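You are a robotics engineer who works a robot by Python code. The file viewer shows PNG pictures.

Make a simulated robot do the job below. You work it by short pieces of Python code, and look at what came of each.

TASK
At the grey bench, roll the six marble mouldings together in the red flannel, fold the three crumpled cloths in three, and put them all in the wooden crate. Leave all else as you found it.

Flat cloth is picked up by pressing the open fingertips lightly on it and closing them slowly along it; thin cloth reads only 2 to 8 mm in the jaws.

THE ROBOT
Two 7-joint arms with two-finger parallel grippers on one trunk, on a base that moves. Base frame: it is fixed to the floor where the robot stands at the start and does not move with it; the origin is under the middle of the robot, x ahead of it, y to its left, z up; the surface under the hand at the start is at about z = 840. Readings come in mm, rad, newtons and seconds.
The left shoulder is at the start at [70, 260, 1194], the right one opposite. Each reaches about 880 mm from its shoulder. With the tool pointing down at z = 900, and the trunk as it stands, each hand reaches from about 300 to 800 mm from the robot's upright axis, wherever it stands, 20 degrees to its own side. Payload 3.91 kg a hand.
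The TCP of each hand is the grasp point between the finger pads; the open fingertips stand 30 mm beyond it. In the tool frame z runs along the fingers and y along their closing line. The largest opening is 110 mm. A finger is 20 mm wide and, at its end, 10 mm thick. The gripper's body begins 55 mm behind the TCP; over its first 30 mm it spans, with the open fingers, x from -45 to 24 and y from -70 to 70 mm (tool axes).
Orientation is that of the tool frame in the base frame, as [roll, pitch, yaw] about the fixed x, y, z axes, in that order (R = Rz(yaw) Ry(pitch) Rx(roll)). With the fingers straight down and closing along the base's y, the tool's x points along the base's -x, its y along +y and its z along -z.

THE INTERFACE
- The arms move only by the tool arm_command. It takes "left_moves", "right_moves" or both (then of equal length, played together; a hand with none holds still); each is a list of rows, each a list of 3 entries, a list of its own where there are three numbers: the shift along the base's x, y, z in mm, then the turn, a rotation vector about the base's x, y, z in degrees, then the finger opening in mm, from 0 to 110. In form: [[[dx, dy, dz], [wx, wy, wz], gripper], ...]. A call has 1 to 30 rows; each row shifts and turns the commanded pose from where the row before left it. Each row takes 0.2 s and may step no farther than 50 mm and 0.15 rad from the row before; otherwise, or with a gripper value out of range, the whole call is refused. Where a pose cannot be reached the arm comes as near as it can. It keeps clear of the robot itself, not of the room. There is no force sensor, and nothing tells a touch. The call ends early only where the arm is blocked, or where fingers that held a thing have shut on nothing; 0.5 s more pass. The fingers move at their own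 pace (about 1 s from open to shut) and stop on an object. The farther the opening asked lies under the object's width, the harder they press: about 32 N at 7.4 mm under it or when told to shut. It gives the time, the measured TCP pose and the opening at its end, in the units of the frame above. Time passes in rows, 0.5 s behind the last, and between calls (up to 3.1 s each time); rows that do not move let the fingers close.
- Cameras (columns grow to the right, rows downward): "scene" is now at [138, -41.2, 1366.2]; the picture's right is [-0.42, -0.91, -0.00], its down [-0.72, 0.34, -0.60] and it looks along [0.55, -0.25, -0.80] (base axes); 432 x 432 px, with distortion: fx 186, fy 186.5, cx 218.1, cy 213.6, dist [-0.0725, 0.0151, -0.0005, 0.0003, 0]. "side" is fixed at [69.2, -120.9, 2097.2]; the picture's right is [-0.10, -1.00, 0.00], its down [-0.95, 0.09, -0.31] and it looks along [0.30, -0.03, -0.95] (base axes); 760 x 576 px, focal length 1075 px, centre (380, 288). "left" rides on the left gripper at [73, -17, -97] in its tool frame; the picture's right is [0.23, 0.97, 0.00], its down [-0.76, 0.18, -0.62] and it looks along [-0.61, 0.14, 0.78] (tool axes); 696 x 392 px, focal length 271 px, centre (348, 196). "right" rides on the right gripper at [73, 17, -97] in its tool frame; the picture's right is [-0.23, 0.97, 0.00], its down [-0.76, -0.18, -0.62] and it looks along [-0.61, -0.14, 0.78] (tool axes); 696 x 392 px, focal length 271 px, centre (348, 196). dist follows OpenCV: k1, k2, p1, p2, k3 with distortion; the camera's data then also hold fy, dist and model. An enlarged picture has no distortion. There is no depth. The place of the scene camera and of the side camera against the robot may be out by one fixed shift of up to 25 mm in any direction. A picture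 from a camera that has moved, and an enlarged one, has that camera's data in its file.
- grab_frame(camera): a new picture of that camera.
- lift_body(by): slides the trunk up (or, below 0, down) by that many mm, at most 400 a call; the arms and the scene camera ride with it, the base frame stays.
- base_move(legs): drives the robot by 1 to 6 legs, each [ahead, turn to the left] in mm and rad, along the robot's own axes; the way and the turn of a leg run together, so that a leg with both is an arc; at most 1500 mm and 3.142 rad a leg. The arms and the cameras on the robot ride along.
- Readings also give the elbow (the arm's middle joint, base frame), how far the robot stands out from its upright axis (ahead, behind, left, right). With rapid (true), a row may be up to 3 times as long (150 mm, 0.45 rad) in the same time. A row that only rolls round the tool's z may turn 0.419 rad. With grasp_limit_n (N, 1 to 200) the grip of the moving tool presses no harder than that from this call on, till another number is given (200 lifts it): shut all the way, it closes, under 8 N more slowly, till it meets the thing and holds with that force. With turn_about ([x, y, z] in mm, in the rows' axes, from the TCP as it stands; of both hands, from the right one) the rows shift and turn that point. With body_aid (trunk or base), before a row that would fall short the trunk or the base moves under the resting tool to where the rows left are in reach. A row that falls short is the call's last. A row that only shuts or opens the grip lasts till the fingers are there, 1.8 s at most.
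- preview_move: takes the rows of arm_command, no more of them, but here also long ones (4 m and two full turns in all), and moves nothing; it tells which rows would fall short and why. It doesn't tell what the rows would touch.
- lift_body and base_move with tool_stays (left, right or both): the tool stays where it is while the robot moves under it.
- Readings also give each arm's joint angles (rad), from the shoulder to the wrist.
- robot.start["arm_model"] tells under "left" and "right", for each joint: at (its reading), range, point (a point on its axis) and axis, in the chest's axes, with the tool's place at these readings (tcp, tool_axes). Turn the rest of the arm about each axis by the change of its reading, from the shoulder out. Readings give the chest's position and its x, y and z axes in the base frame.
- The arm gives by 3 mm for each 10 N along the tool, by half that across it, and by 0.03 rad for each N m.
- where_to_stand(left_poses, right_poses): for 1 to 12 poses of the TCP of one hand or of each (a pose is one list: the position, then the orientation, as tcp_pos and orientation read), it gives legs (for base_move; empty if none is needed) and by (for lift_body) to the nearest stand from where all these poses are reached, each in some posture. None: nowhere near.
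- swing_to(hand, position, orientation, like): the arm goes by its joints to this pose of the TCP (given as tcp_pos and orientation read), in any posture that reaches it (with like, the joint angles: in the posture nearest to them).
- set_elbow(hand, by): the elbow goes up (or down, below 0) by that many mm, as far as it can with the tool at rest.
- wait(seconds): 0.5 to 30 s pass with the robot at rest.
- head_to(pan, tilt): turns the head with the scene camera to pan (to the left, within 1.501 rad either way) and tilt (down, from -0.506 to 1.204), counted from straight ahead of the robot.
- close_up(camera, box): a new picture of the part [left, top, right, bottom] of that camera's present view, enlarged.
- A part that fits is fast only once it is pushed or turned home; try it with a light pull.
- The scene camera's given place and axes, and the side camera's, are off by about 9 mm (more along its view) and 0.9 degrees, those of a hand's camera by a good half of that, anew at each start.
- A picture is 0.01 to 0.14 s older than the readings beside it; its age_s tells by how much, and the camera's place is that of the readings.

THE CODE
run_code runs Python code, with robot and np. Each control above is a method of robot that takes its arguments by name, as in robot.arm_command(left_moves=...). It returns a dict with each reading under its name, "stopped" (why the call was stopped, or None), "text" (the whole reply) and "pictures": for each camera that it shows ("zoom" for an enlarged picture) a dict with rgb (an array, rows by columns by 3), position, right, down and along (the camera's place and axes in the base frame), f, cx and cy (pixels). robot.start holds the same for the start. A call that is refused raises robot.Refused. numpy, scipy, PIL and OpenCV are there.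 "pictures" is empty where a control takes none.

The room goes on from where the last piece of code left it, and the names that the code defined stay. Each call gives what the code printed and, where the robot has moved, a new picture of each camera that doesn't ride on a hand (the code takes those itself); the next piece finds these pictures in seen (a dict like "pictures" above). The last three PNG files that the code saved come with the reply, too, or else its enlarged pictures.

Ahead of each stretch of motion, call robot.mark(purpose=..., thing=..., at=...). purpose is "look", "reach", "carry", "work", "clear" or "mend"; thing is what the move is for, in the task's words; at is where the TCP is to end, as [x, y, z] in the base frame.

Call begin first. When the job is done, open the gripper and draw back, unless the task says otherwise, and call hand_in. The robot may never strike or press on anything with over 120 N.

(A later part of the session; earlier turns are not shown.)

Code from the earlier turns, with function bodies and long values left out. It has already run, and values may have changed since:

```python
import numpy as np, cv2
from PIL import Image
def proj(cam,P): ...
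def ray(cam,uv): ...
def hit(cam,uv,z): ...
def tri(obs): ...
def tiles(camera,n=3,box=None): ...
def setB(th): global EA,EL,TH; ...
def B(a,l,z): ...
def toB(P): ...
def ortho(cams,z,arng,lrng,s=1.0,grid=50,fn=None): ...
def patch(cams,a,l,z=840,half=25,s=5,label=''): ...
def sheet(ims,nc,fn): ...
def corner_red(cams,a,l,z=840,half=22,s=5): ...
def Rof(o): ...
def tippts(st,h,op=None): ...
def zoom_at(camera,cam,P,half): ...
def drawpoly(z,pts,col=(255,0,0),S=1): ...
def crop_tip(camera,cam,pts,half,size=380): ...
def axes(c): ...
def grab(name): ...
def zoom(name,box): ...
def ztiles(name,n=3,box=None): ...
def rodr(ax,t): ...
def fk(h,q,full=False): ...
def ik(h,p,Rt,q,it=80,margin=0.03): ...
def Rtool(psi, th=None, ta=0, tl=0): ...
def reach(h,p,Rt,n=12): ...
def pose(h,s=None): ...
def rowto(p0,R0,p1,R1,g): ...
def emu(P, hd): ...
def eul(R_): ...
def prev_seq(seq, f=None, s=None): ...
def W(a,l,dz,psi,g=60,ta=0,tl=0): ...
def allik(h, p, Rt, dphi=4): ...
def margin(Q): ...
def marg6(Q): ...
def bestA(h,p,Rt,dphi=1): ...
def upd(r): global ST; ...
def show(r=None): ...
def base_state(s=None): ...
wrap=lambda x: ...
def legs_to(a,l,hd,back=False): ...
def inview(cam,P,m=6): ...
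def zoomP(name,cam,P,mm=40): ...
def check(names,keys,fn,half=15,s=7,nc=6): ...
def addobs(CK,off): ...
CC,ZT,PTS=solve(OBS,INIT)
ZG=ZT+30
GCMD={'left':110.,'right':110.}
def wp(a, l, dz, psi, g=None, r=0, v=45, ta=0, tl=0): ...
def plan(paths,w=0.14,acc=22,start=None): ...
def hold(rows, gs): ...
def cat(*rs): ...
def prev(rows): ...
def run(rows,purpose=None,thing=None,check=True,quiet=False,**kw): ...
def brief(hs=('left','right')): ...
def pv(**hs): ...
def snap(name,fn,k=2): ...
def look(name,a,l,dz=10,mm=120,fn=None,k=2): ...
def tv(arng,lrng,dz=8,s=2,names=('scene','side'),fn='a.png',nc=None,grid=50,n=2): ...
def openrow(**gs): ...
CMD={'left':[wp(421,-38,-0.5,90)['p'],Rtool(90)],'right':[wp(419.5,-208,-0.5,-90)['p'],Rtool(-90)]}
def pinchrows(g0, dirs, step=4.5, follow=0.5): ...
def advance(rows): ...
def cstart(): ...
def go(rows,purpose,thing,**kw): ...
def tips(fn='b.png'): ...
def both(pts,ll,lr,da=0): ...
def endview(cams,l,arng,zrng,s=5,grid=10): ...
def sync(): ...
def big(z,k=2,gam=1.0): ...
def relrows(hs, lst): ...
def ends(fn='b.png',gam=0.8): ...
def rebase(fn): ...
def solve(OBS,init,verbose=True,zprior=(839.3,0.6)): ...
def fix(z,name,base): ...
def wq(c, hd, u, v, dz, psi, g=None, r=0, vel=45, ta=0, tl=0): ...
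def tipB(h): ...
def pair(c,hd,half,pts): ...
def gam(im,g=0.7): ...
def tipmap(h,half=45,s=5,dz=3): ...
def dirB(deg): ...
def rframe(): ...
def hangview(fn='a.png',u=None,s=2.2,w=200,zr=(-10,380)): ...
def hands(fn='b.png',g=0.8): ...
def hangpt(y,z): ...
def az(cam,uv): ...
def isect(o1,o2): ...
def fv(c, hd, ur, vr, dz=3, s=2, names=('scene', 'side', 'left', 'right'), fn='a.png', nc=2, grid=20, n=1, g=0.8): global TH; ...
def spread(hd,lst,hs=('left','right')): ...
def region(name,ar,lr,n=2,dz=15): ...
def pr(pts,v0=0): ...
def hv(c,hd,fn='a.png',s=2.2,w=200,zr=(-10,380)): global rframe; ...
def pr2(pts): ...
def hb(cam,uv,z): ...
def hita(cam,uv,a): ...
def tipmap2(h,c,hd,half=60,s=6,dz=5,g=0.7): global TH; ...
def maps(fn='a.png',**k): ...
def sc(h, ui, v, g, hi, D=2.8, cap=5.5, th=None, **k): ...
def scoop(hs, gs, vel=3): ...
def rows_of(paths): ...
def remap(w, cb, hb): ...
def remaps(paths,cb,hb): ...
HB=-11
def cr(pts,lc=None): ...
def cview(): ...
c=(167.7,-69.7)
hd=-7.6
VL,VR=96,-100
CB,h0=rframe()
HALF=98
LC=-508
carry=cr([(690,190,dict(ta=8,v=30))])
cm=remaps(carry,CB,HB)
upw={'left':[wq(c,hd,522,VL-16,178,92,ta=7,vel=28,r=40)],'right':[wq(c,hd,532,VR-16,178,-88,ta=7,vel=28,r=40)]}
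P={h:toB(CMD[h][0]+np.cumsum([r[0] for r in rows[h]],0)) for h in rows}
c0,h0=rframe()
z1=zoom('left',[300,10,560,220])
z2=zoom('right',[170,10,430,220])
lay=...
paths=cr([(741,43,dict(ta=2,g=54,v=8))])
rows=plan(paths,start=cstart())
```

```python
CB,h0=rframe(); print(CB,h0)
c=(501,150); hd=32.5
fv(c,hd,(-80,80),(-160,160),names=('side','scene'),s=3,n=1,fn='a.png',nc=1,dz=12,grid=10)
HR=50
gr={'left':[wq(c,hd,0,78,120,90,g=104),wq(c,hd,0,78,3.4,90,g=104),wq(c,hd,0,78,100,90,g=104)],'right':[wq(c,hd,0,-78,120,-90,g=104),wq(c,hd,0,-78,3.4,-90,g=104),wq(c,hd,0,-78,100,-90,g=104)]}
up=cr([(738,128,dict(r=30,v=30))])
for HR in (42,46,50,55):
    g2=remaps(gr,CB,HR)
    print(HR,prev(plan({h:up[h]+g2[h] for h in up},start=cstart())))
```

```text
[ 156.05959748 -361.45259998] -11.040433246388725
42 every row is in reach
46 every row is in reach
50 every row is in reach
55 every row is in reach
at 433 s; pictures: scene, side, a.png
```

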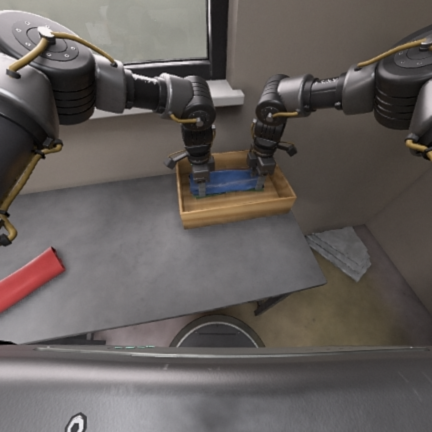

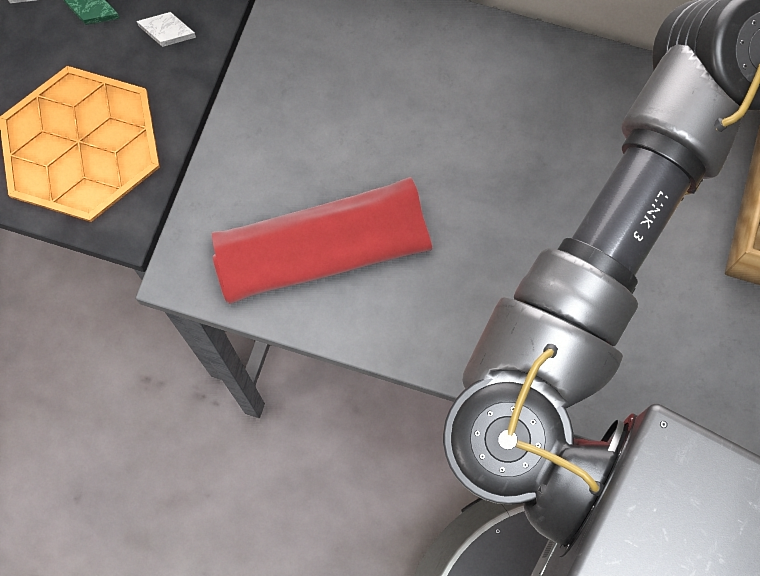

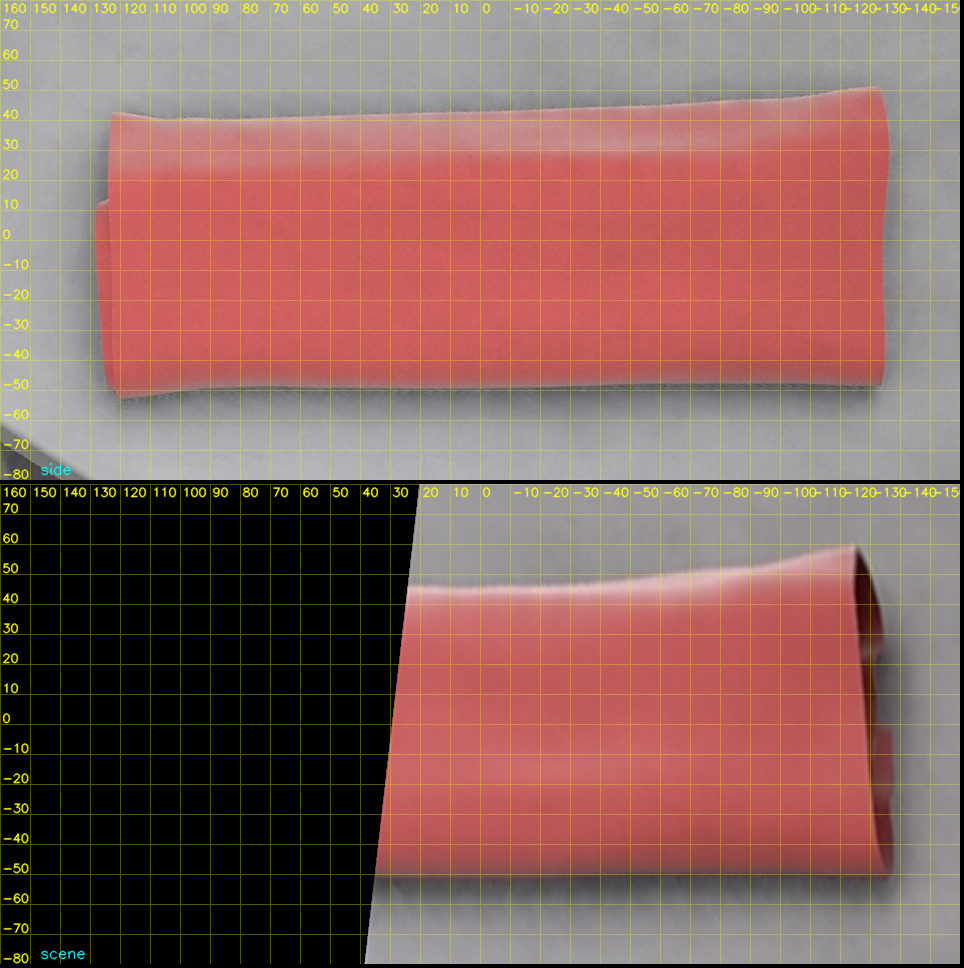

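```python
HR=48
over={'left':[wq(c,hd,-75,45,125,90,g=108,vel=36)],'right':[wq(c,hd,-75,-111,125,-90,g=108,vel=36)]}
ov=remaps(over,CB,HR)
up=cr([(741,75,dict(ta=2,r=25,v=20,g=54)),(734,130,dict(r=25,v=30,g=58))])
rows=plan({h:up[h]+ov[h] for h in up},start=cstart())
P={h:toB(CMD[h][0]+np.cumsum([r[0] for r in rows[h]],0)) for h in rows}
for h in P: print(h,np.round(P[h][:,:2]).tolist(),np.round(P[h][:,2]-ZG).tolist())
go(rows,'reach','roll of marble mouldings')
robot.mark(purpose='reach',thing='roll of marble mouldings',at=[float(x) for x in over['left'][0]['p']])
c0,h0=rframe()
rebase(lambda: robot.base_move(legs=[[0.,float(np.radians(HR-h0))]]))
sync()
fv(c,hd,(-80,80),(-160,160),names=('left','right'),s=2.2,n=1,fn='a.png',nc=2,dz=12,grid=10)
hands('b.png')
```

```text
left [[740.0, -410.0], [739.0, -410.0], [737.0, -410.0], [733.0, -400.0], [731.0, -383.0], [729.0, -364.0], [728.0, -345.0], [726.0, -328.0], [725.0, -320.0]] [57.0, 77.0, 104.0, 126.0, 129.0, 127.0, 126.0, 125.0, 125.0]
right [[740.0, -606.0], [739.0, -606.0], [737.0, -606.0], [728.0, -594.0], [711.0, -563.0], [694.0, -532.0], [677.0, -500.0], [662.0, -472.0], [655.0, -460.0]] [57.0, 77.0, 104.0, 128.0, 129.0, 127.0, 126.0, 125.0, 125.0]
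rows 9
  left tips [ 724.2 -320.5  125.3] psi 63.4 lean [0.1 0.2] open 108.1 q [2.02, 0.26, -2.13, 1.66, -1.1, 0.39, 1.1] chest z 1192.8 t 435.0
  right tips [ 653.4 -460.   124.7] psi -116.5 lean [ 0.1 -0.3] open 107.8 q [1.96, -0.04, -1.95, 1.57, -1.18, 0.39, 1.88] chest z 1192.8 t 435.0
   meas-cmd {'left': [-0.9, -0.2, 0.3], 'right': [-2.0, 0.0, -0.3]}
base at [ 156.6 -361.3 1192.8] heading 47.9 stopped None
  left tips [415.  146.2 124.6] psi 122.5 lean [-0.2  0.2] open 108.1 q [2.02, 0.26, -2.13, 1.66, -1.1, 0.39, 1.1] chest z 1192.8 t 438.2
  right tips [499.1  14.4 124.1] psi -57.5 lean [ 0.3 -0. ] open 107.8 q [1.96, -0.04, -1.95, 1.57, -1.18, 0.39, 1.87] chest z 1192.8 t 438.2
at 438 s; pictures: scene, side, a.png, b.png
```

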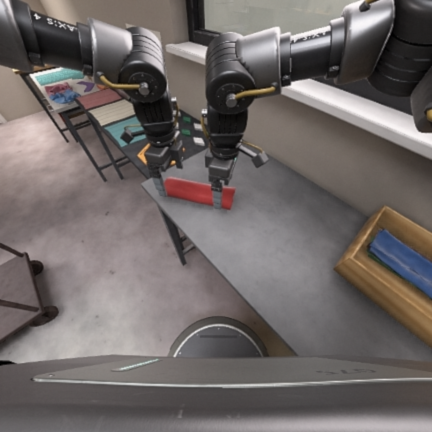

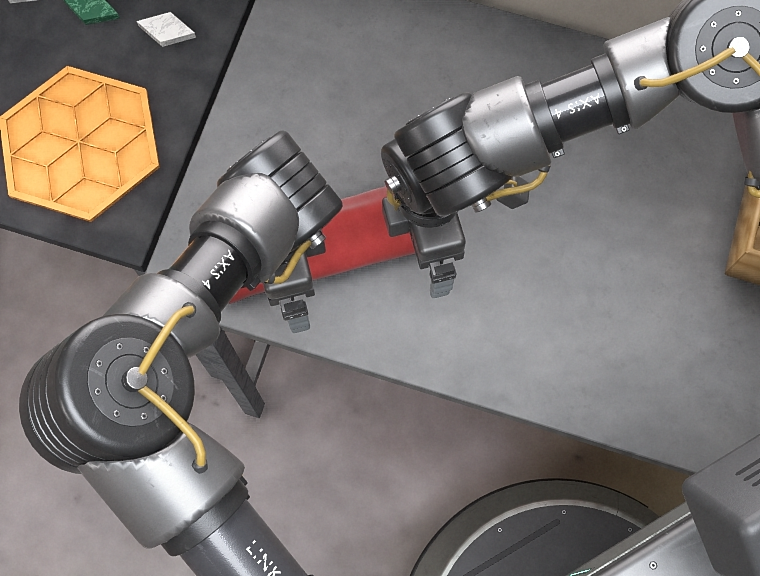

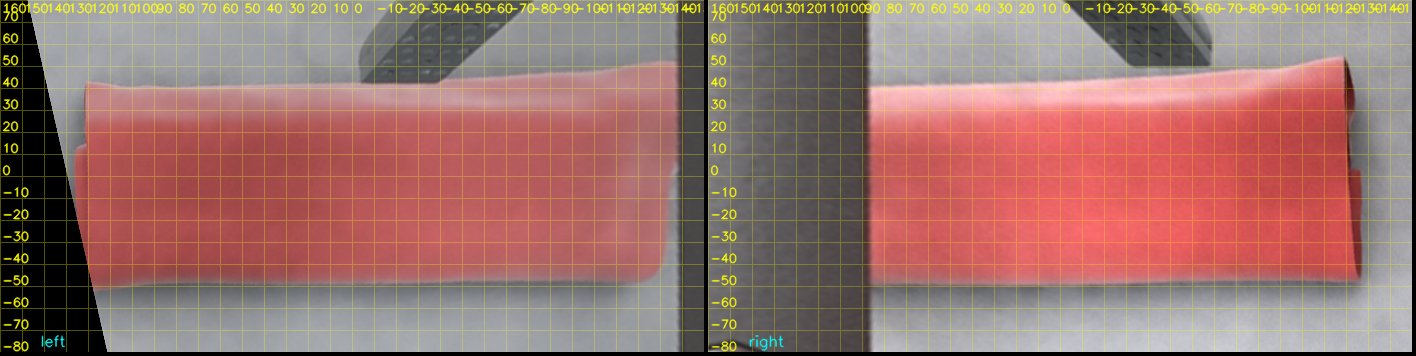

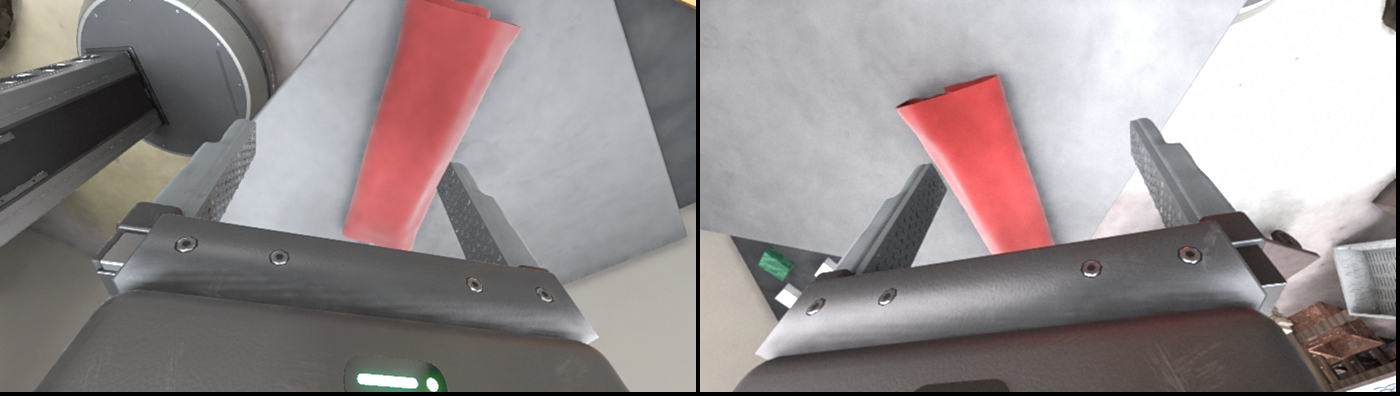

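```python
paths={'left':[wq(c,hd,-3.5,76,62,90,g=108,vel=26,r=14),wq(c,hd,-3.5,76,3.4,90,g=108,vel=12)],'right':[wq(c,hd,0,-80,62,-90,g=108,vel=26,r=14),wq(c,hd,0,-80,3.4,-90,g=108,vel=12)]}
rows=plan(paths,start=cstart())
P={h:toB(CMD[h][0]+np.cumsum([r[0] for r in rows[h]],0)) for h in rows}
print(np.round(P['left'][:,:2]).tolist(),np.round(P['left'][:,2]-ZG).tolist())
go(rows,'reach','roll of marble mouldings')
z1=zoom('left',[130,0,600,260]); z2=zoom('right',[100,0,570,260]); sheet([gam(z1['rgb'],0.6),gam(z2['rgb'],0.7)],2,'b.png')
z=look('scene',560,50,15,90); Image.fromarray(big(z,2,0.55)).save('c.png')
```

```text
[[421.0, 155.0], [431.0, 171.0], [441.0, 187.0], [451.0, 202.0], [456.0, 211.0], [457.0, 212.0], [457.0, 212.0], [457.0, 212.0], [457.0, 212.0], [457.0, 212.0]] [116.0, 101.0, 86.0, 71.0, 58.0, 47.0, 36.0, 24.0, 13.0, 3.0]
rows 10
  left tips [456.9 212.4   3.7] psi 122.4 lean [-0.1  0.2] open 108.1 q [1.73, 0.15, -2.22, 1.18, -1.04, 0.37, 0.82] chest z 1192.8 t 440.7
  right tips [543.4  82.7   3.7] psi -57.4 lean [ 0.3 -0. ] open 107.8 q [1.7, -0.21, -2.17, 1.03, -1.08, 0.41, 1.57] chest z 1192.8 t 440.7
   meas-cmd {'left': [-0.3, 0.1, 0.3], 'right': [-0.8, 0.2, 0.3]}
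at 441 s; pictures: scene, side, b.png, c.png
```

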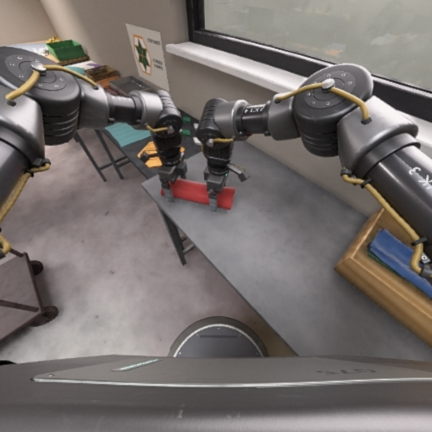

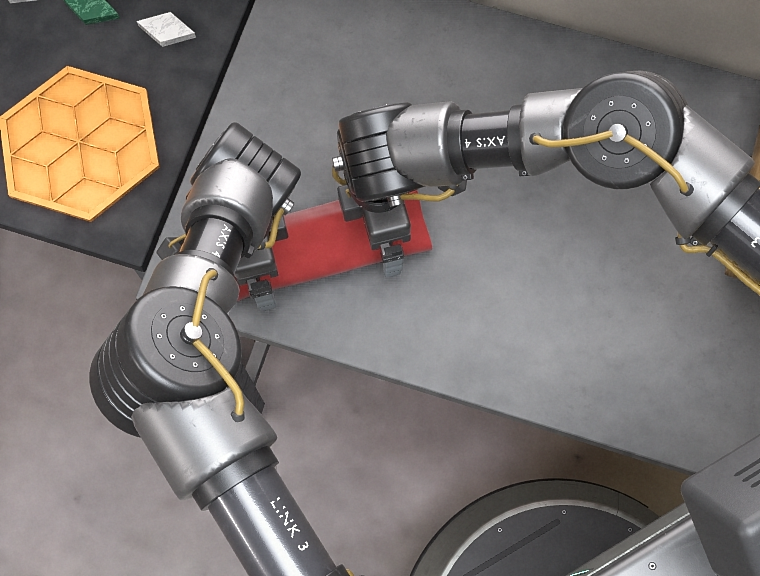

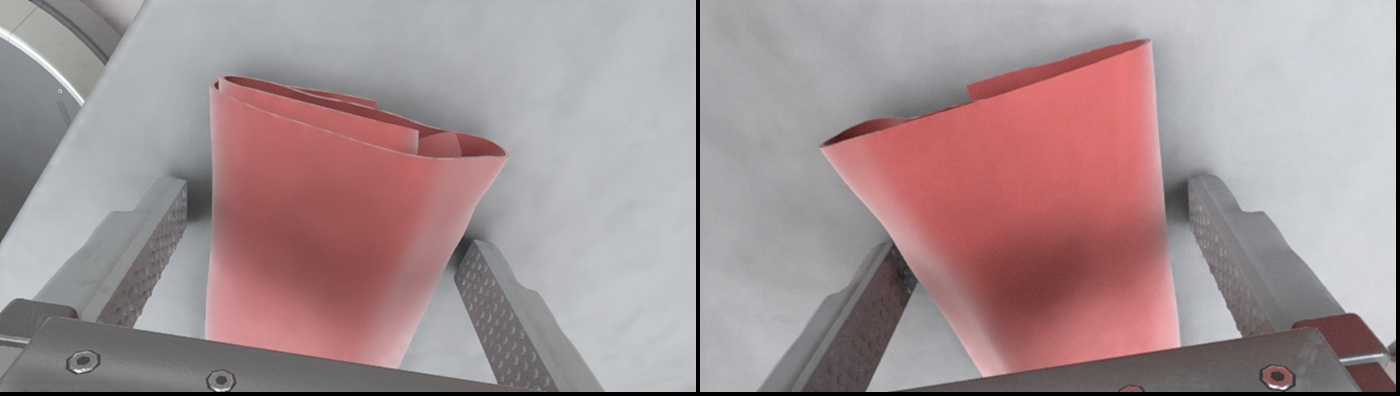

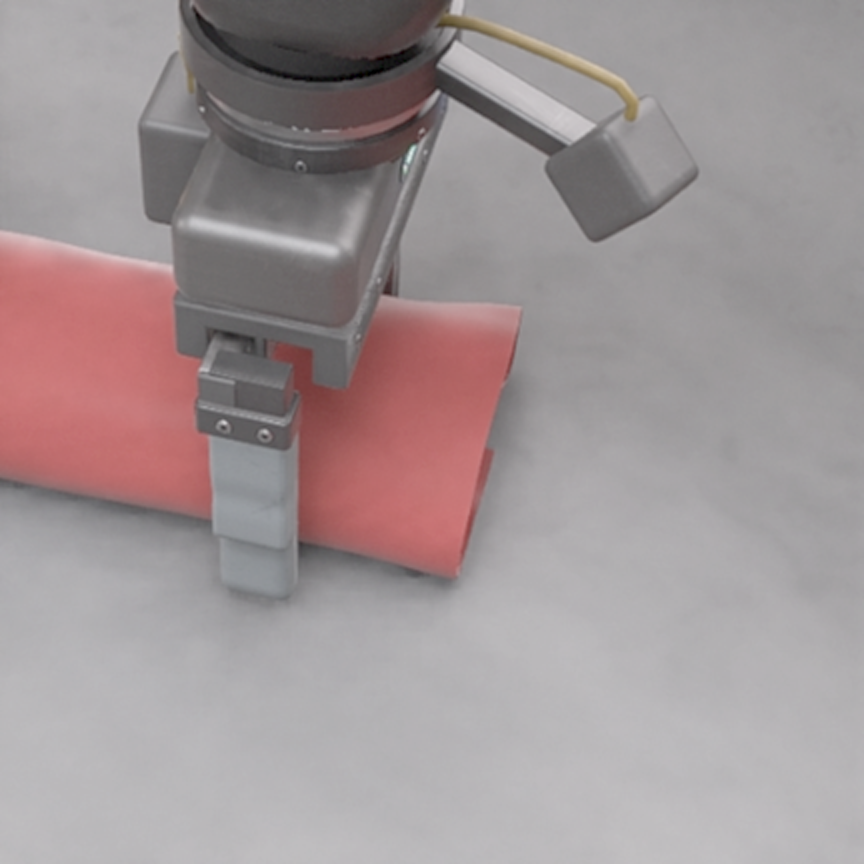

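```python
rows={h:[[[0.,0.,0.],[0.,0.,0.],float(g)] for g in (98,90,82,74,66,58,50,42,30,0)] for h in ('left','right')}
go(rows,'reach','roll of marble mouldings',grasp_limit_n=40)
def rview(fn='b.png'):
    z1=zoom('left',[160,0,560,230]); z2=zoom('right',[140,0,540,230]); sheet([gam(z1['rgb'],0.6),gam(z2['rgb'],0.7)],2,fn)
rview()
z=look('scene',520,120,15,170); Image.fromarray(big(z,2,0.55)).save('c.png')
```

```text
left B [456.8 212.6 870.7] psi 122.5 lean [-0.1  0. ] open 71.7 q [1.726, 0.147, -2.217, 1.182, -1.038, 0.367, 0.817]
right B [543.3  82.5 870.9] psi -57.3 lean [ 0.2 -0.1] open 71.7 q [1.695, -0.204, -2.169, 1.031, -1.079, 0.412, 1.567]
t 442.3 stopped stopped in row 4 (left hand): the held thing left the tool; the commanded pose is now the measured one base [-1.4, -390.2, 0.427] chest [-1.4, -393.1, 1192.8]
Traceback (most recent call last):
  File "code152", line 2, in <module>
    go(rows,'reach','roll of marble mouldings',grasp_limit_n=40)
    ~~^^^^^^^^^^^^^^^^^^^^^^^^^^^^^^^^^^^^^^^^^^^^^^^^^^^^^^^^^^
  File "code34", line 19, in go
    r=run(rows,purpose,thing,**kw); advance(rows)
  File "code18", line 77, in run
    if r['stopped']: show(); raise RuntimeError('stopped: '+str(r['stopped']))
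                             ^^^^^^^^^^^^^^^^^^^^^^^^^^^^^^^^^^^^^^^^^^^^^^^^^
RuntimeError: stopped: stopped in row 4 (left hand): the held thing left the tool; the commanded pose is now the measured one
at 443 s; pictures: scene, side
```

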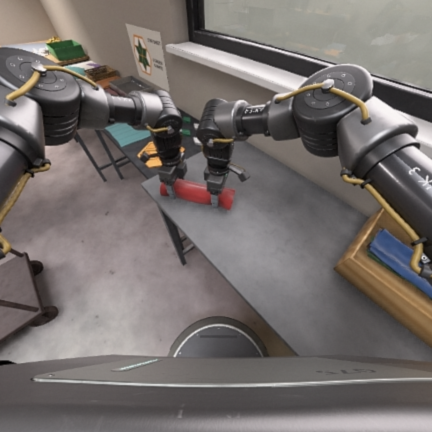

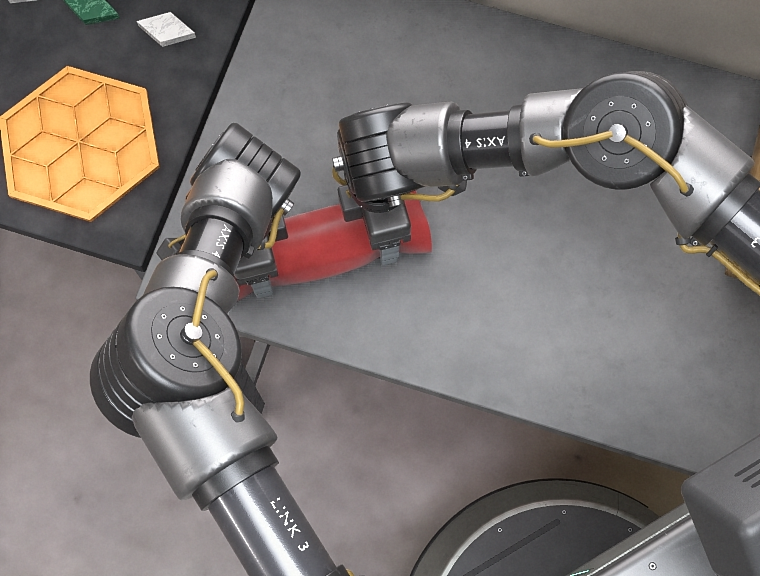

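```python
sync(); GCMD['left']=GCMD['right']=72.
def rview(fn='b.png'):
    z1=zoom('left',[160,0,560,230]); z2=zoom('right',[140,0,540,230]); sheet([gam(z1['rgb'],0.6),gam(z2['rgb'],0.7)],2,fn)
rview()
z=look('scene',520,120,15,170); Image.fromarray(big(z,2,0.55)).save('c.png')
```

```text
at 443 s; pictures: b.png, c.png
```

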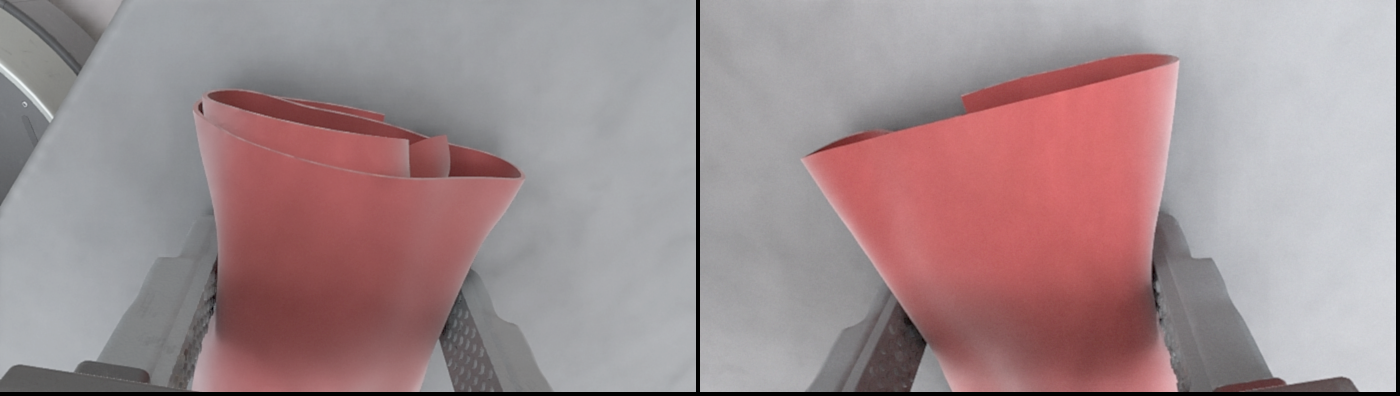

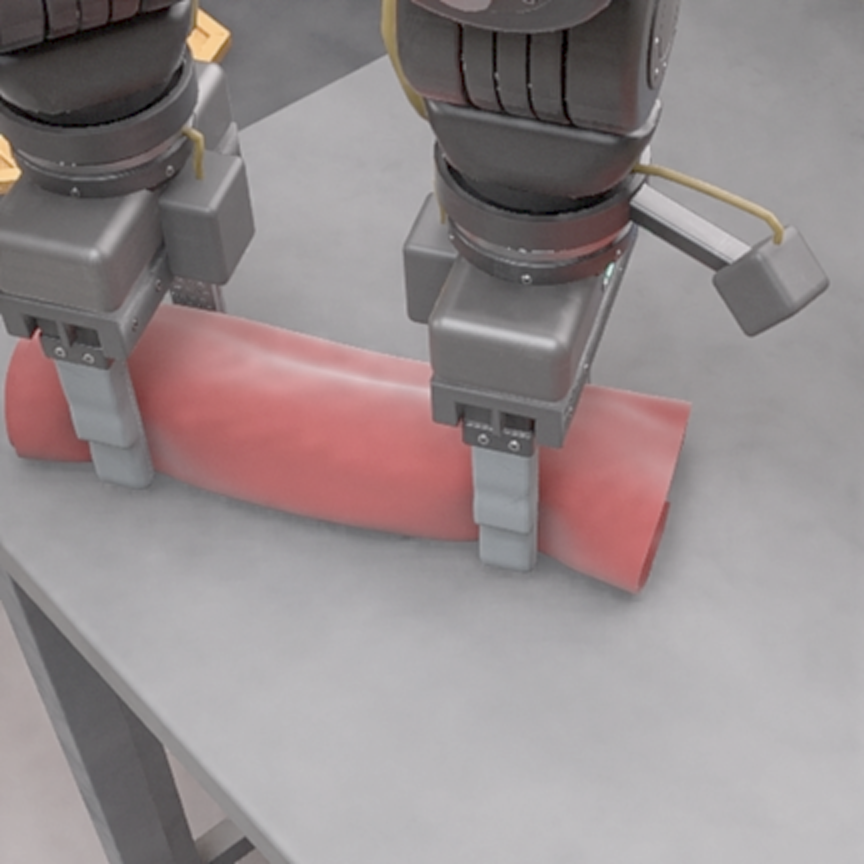

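```python
rows={h:[[[0.,0.,0.],[0.,0.,0.],float(g)] for g in (66,60,54,48,40,0)] for h in ('left','right')}
try:
    go(rows,'reach','roll of marble mouldings',grasp_limit_n=40)
except RuntimeError as e:
    print(e); sync()
rview()
z=look('scene',520,120,15,170); Image.fromarray(big(z,2,0.55)).save('c.png')
```

```text
rows 6
  left tips [456.7 212.7   3.8] psi 122.8 lean [-0.   0.2] open 47.9 q [1.73, 0.15, -2.22, 1.18, -1.04, 0.36, 0.82] chest z 1192.8 t 445.4
  right tips [542.5  82.1   3.7] psi -57.0 lean [ 0.1 -0.3] open 46.6 q [1.7, -0.21, -2.17, 1.03, -1.08, 0.42, 1.56] chest z 1192.8 t 445.4
   meas-cmd {'left': [-0.1, 0.1, 1.3], 'right': [-0.9, -0.3, 1.0]}
at 446 s; pictures: scene, side, b.png, c.png
```

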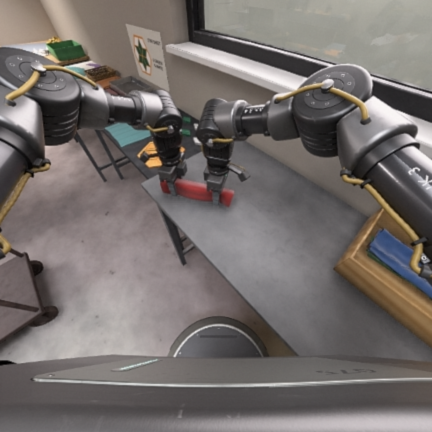

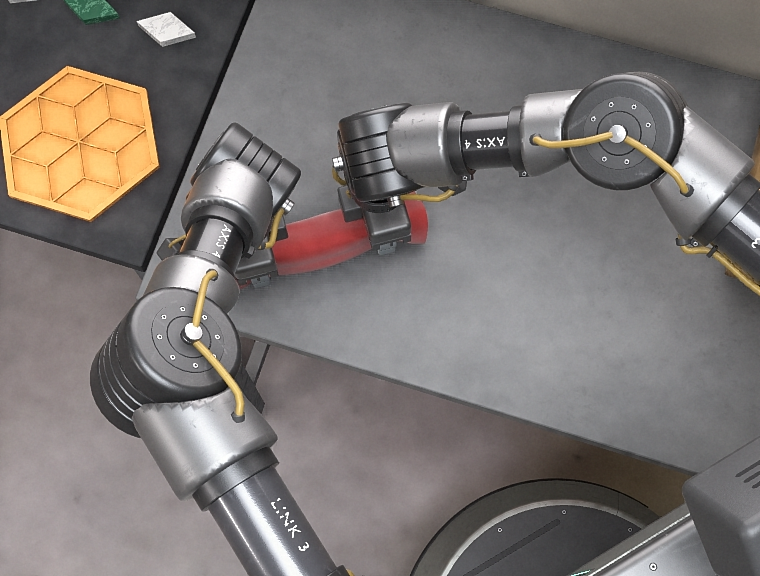

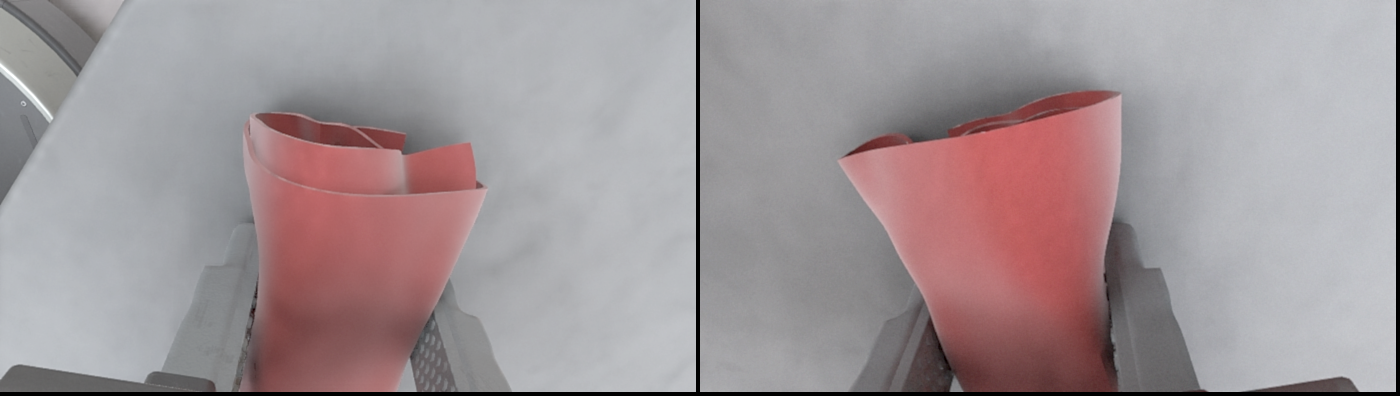

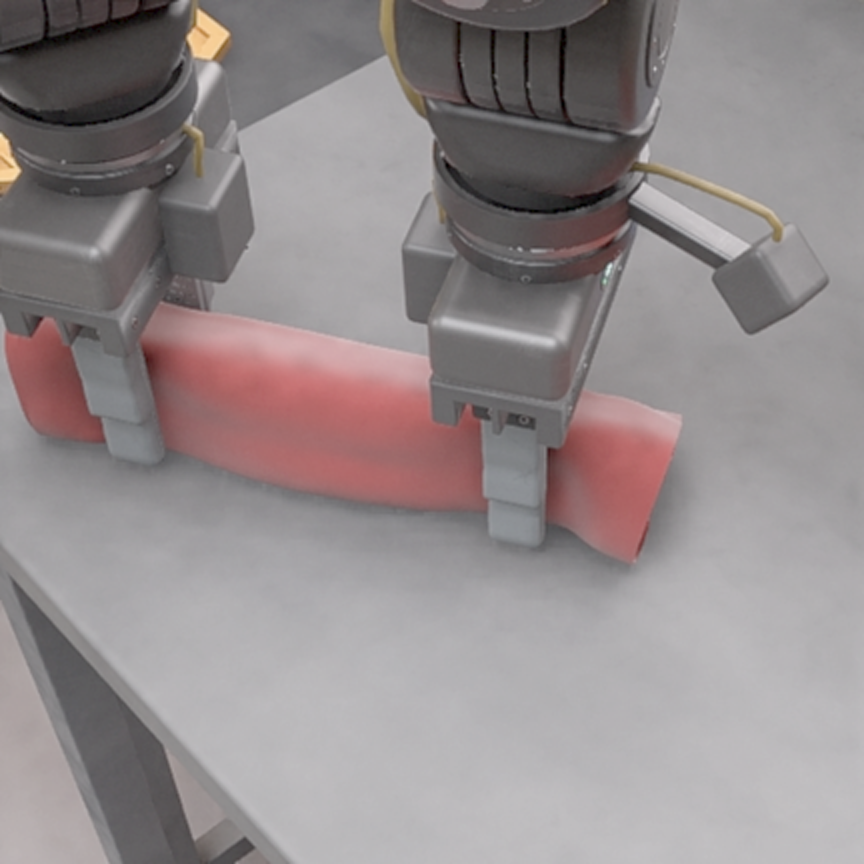

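```python
def tr(rows,purpose,thing,**kw):
    try:
        go(rows,purpose,thing,**kw); return True
    except RuntimeError as e:
        print(e); sync(); return False
GCMD['left']=GCMD['right']=0.
rows=spread(hd,[(0,2,0),(0,3,0),(0,4,0),(0,5,0),(0,5,0),(0,4,0)])
tr(rows,'carry','roll of marble mouldings')
rview()
z=look('scene',520,120,15,170); Image.fromarray(big(z,2,0.55)).save('c.png')
```

```text
rows 6
  left tips [457.  213.3  24.2] psi 122.8 lean [0.2 0.1] open 44.9 q [1.76, 0.16, -2.2, 1.21, -1.07, 0.38, 0.82] chest z 1192.8 t 447.2
  right tips [543.8  82.9  25.8] psi -57.4 lean [ 0.1 -0.4] open 46.2 q [1.74, -0.2, -2.14, 1.05, -1.11, 0.44, 1.56] chest z 1192.8 t 447.2
   meas-cmd {'left': [0.1, 0.7, -1.3], 'right': [0.4, 0.6, 0.1]}
at 447 s; pictures: scene, side, b.png, c.png
```

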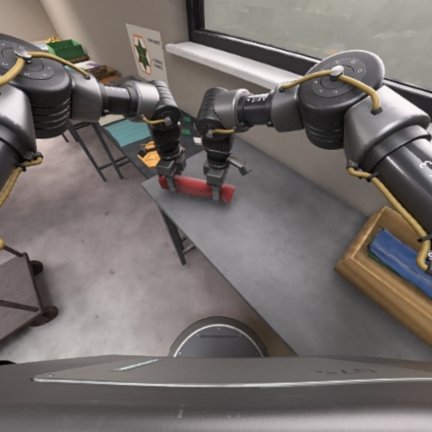

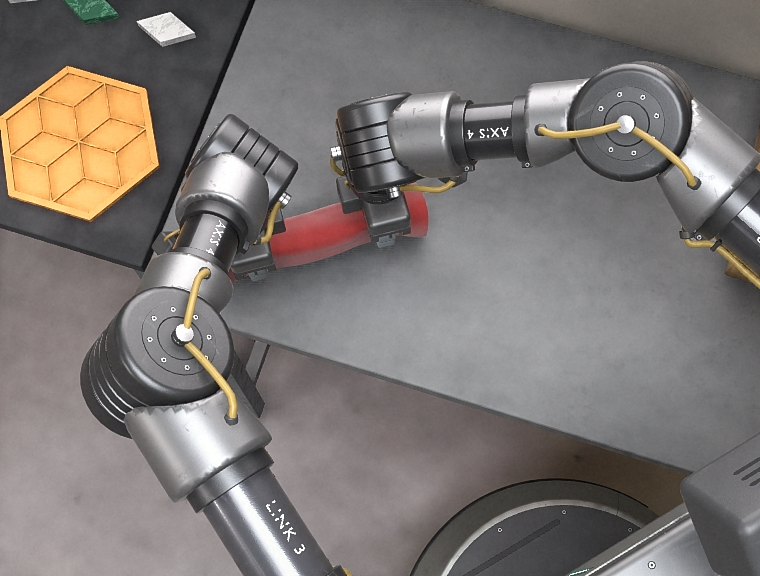

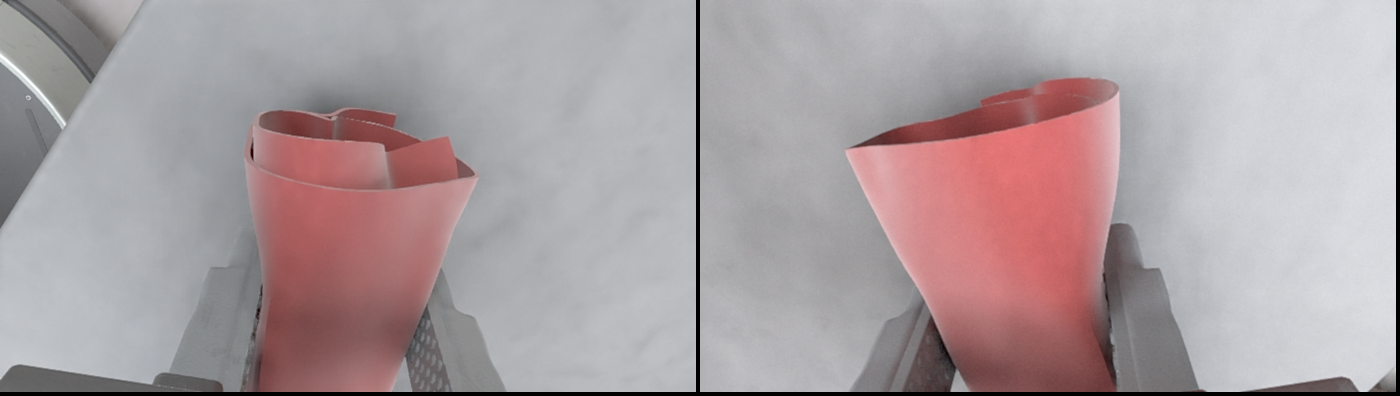

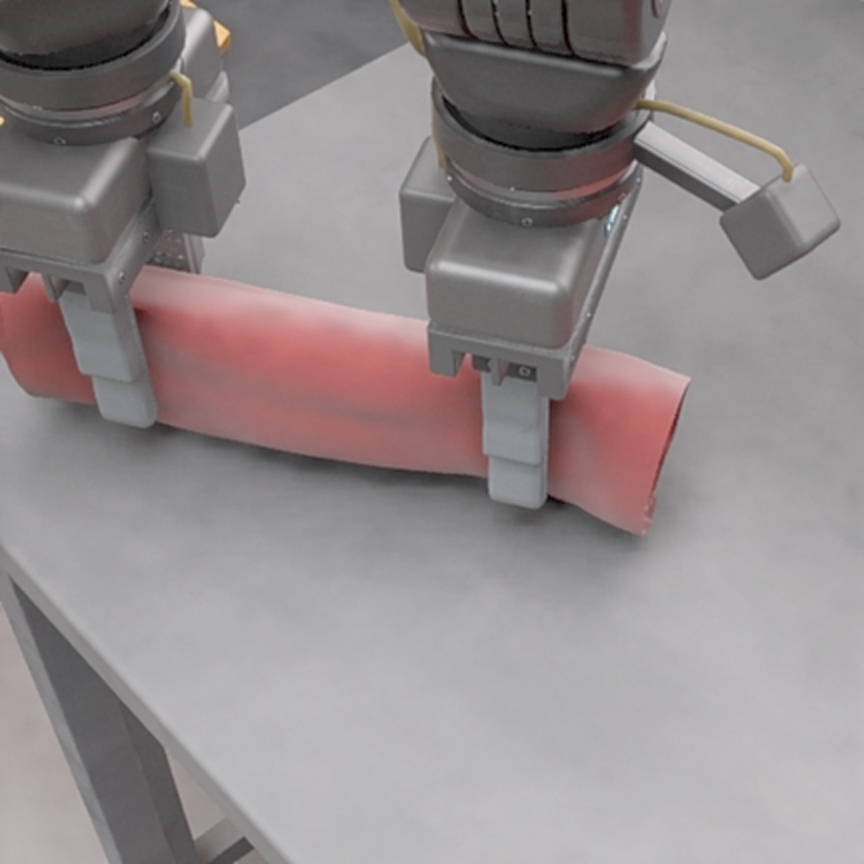

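```python
paths={'left':[wq(c,hd,-6,72,45,90,vel=7,r=8),wq(c,hd,-22,56,72,90,vel=9)],'right':[wq(c,hd,-4,-84,45,-90,vel=7,r=8),wq(c,hd,-20,-100,72,-90,vel=9)]}
tr(plan(paths,start=cstart()),'carry','roll of marble mouldings')
rview()
z=look('scene',510,100,55,170); Image.fromarray(big(z,2,0.55)).save('c.png')
```

```text
left B [452.4 184.4 940.8] psi 122.5 lean [0.1 0. ] open 0.0 q [1.854, 0.188, -2.121, 1.358, -1.138, 0.37, 0.906]
right B [537.1  53.6 941.3] psi -57.4 lean [ 0.2 -0.1] open 0.0 q [1.829, -0.093, -2.032, 1.283, -1.175, 0.38, 1.658]
t 450.3 stopped stopped in row 7 (right hand): the held thing left the tool; the commanded pose is now the measured one base [-1.4, -390.2, 0.427] chest [-1.7, -393.2, 1192.8]
stopped: stopped in row 7 (right hand): the held thing left the tool; the commanded pose is now the measured one
at 450 s; pictures: scene, side, b.png, c.png
```

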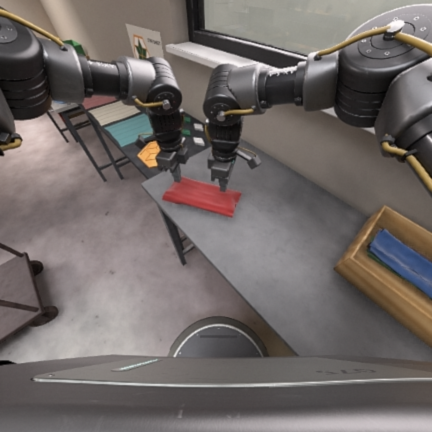

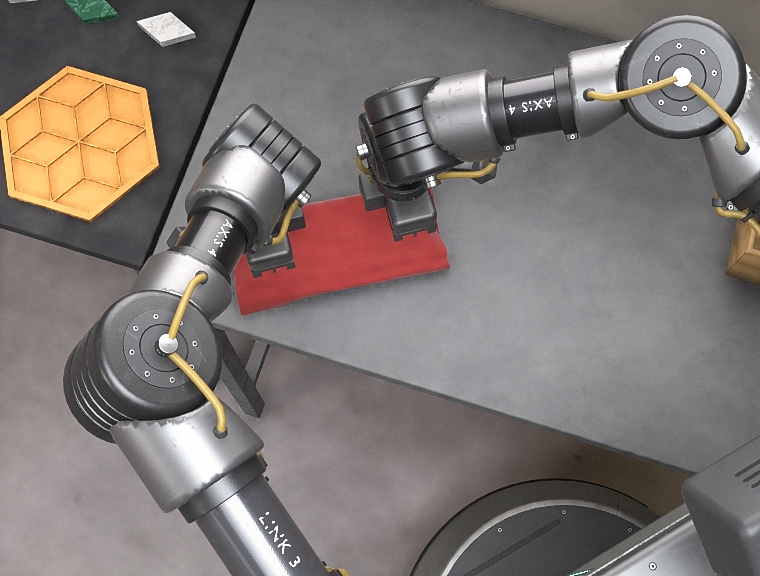

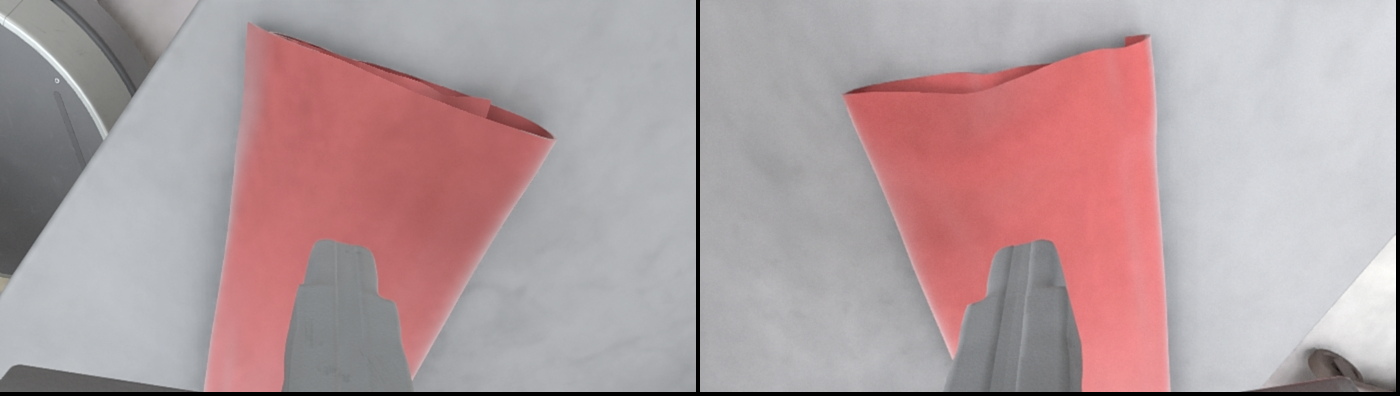

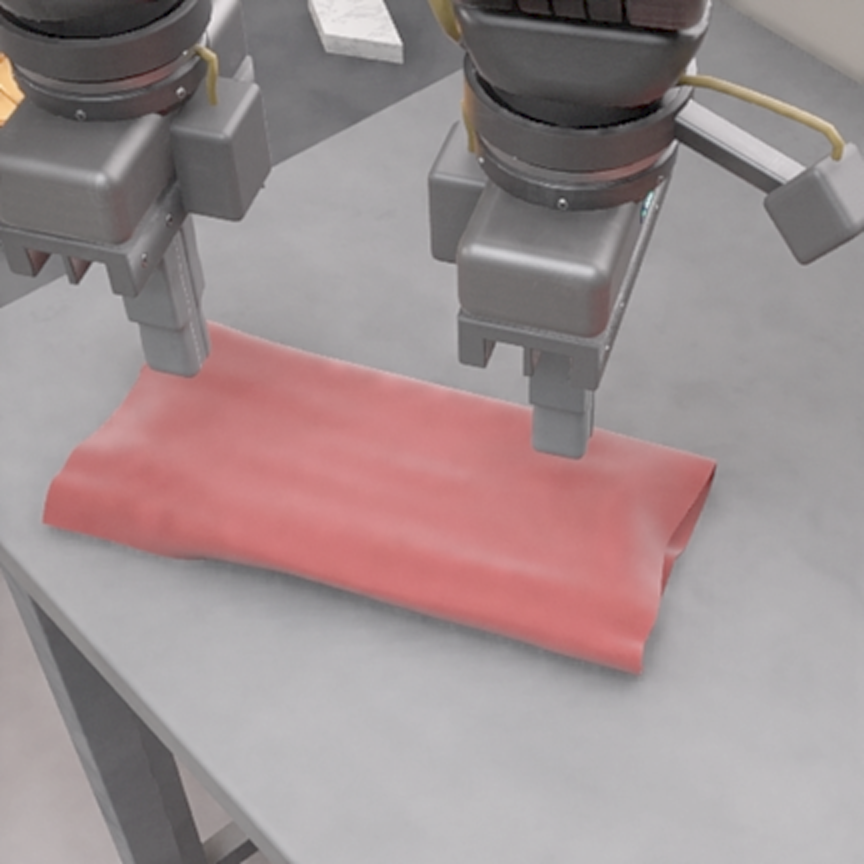

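```python
fv(c,hd,(-110,70),(-190,150),names=('side','scene','left','right'),s=2.2,n=1,fn='a.png',nc=2,dz=12,grid=10)
z1=zoom('left',[290,0,500,100]); z2=zoom('right',[210,0,420,100]); sheet([big(z1,2,0.55),big(z2,2,0.65)],1,'b.png')
z=look('scene',555,15,12,70); Image.fromarray(big(z,2,0.5)).save('c.png')
```

```text
at 450 s; pictures: a.png, b.png, c.png
```

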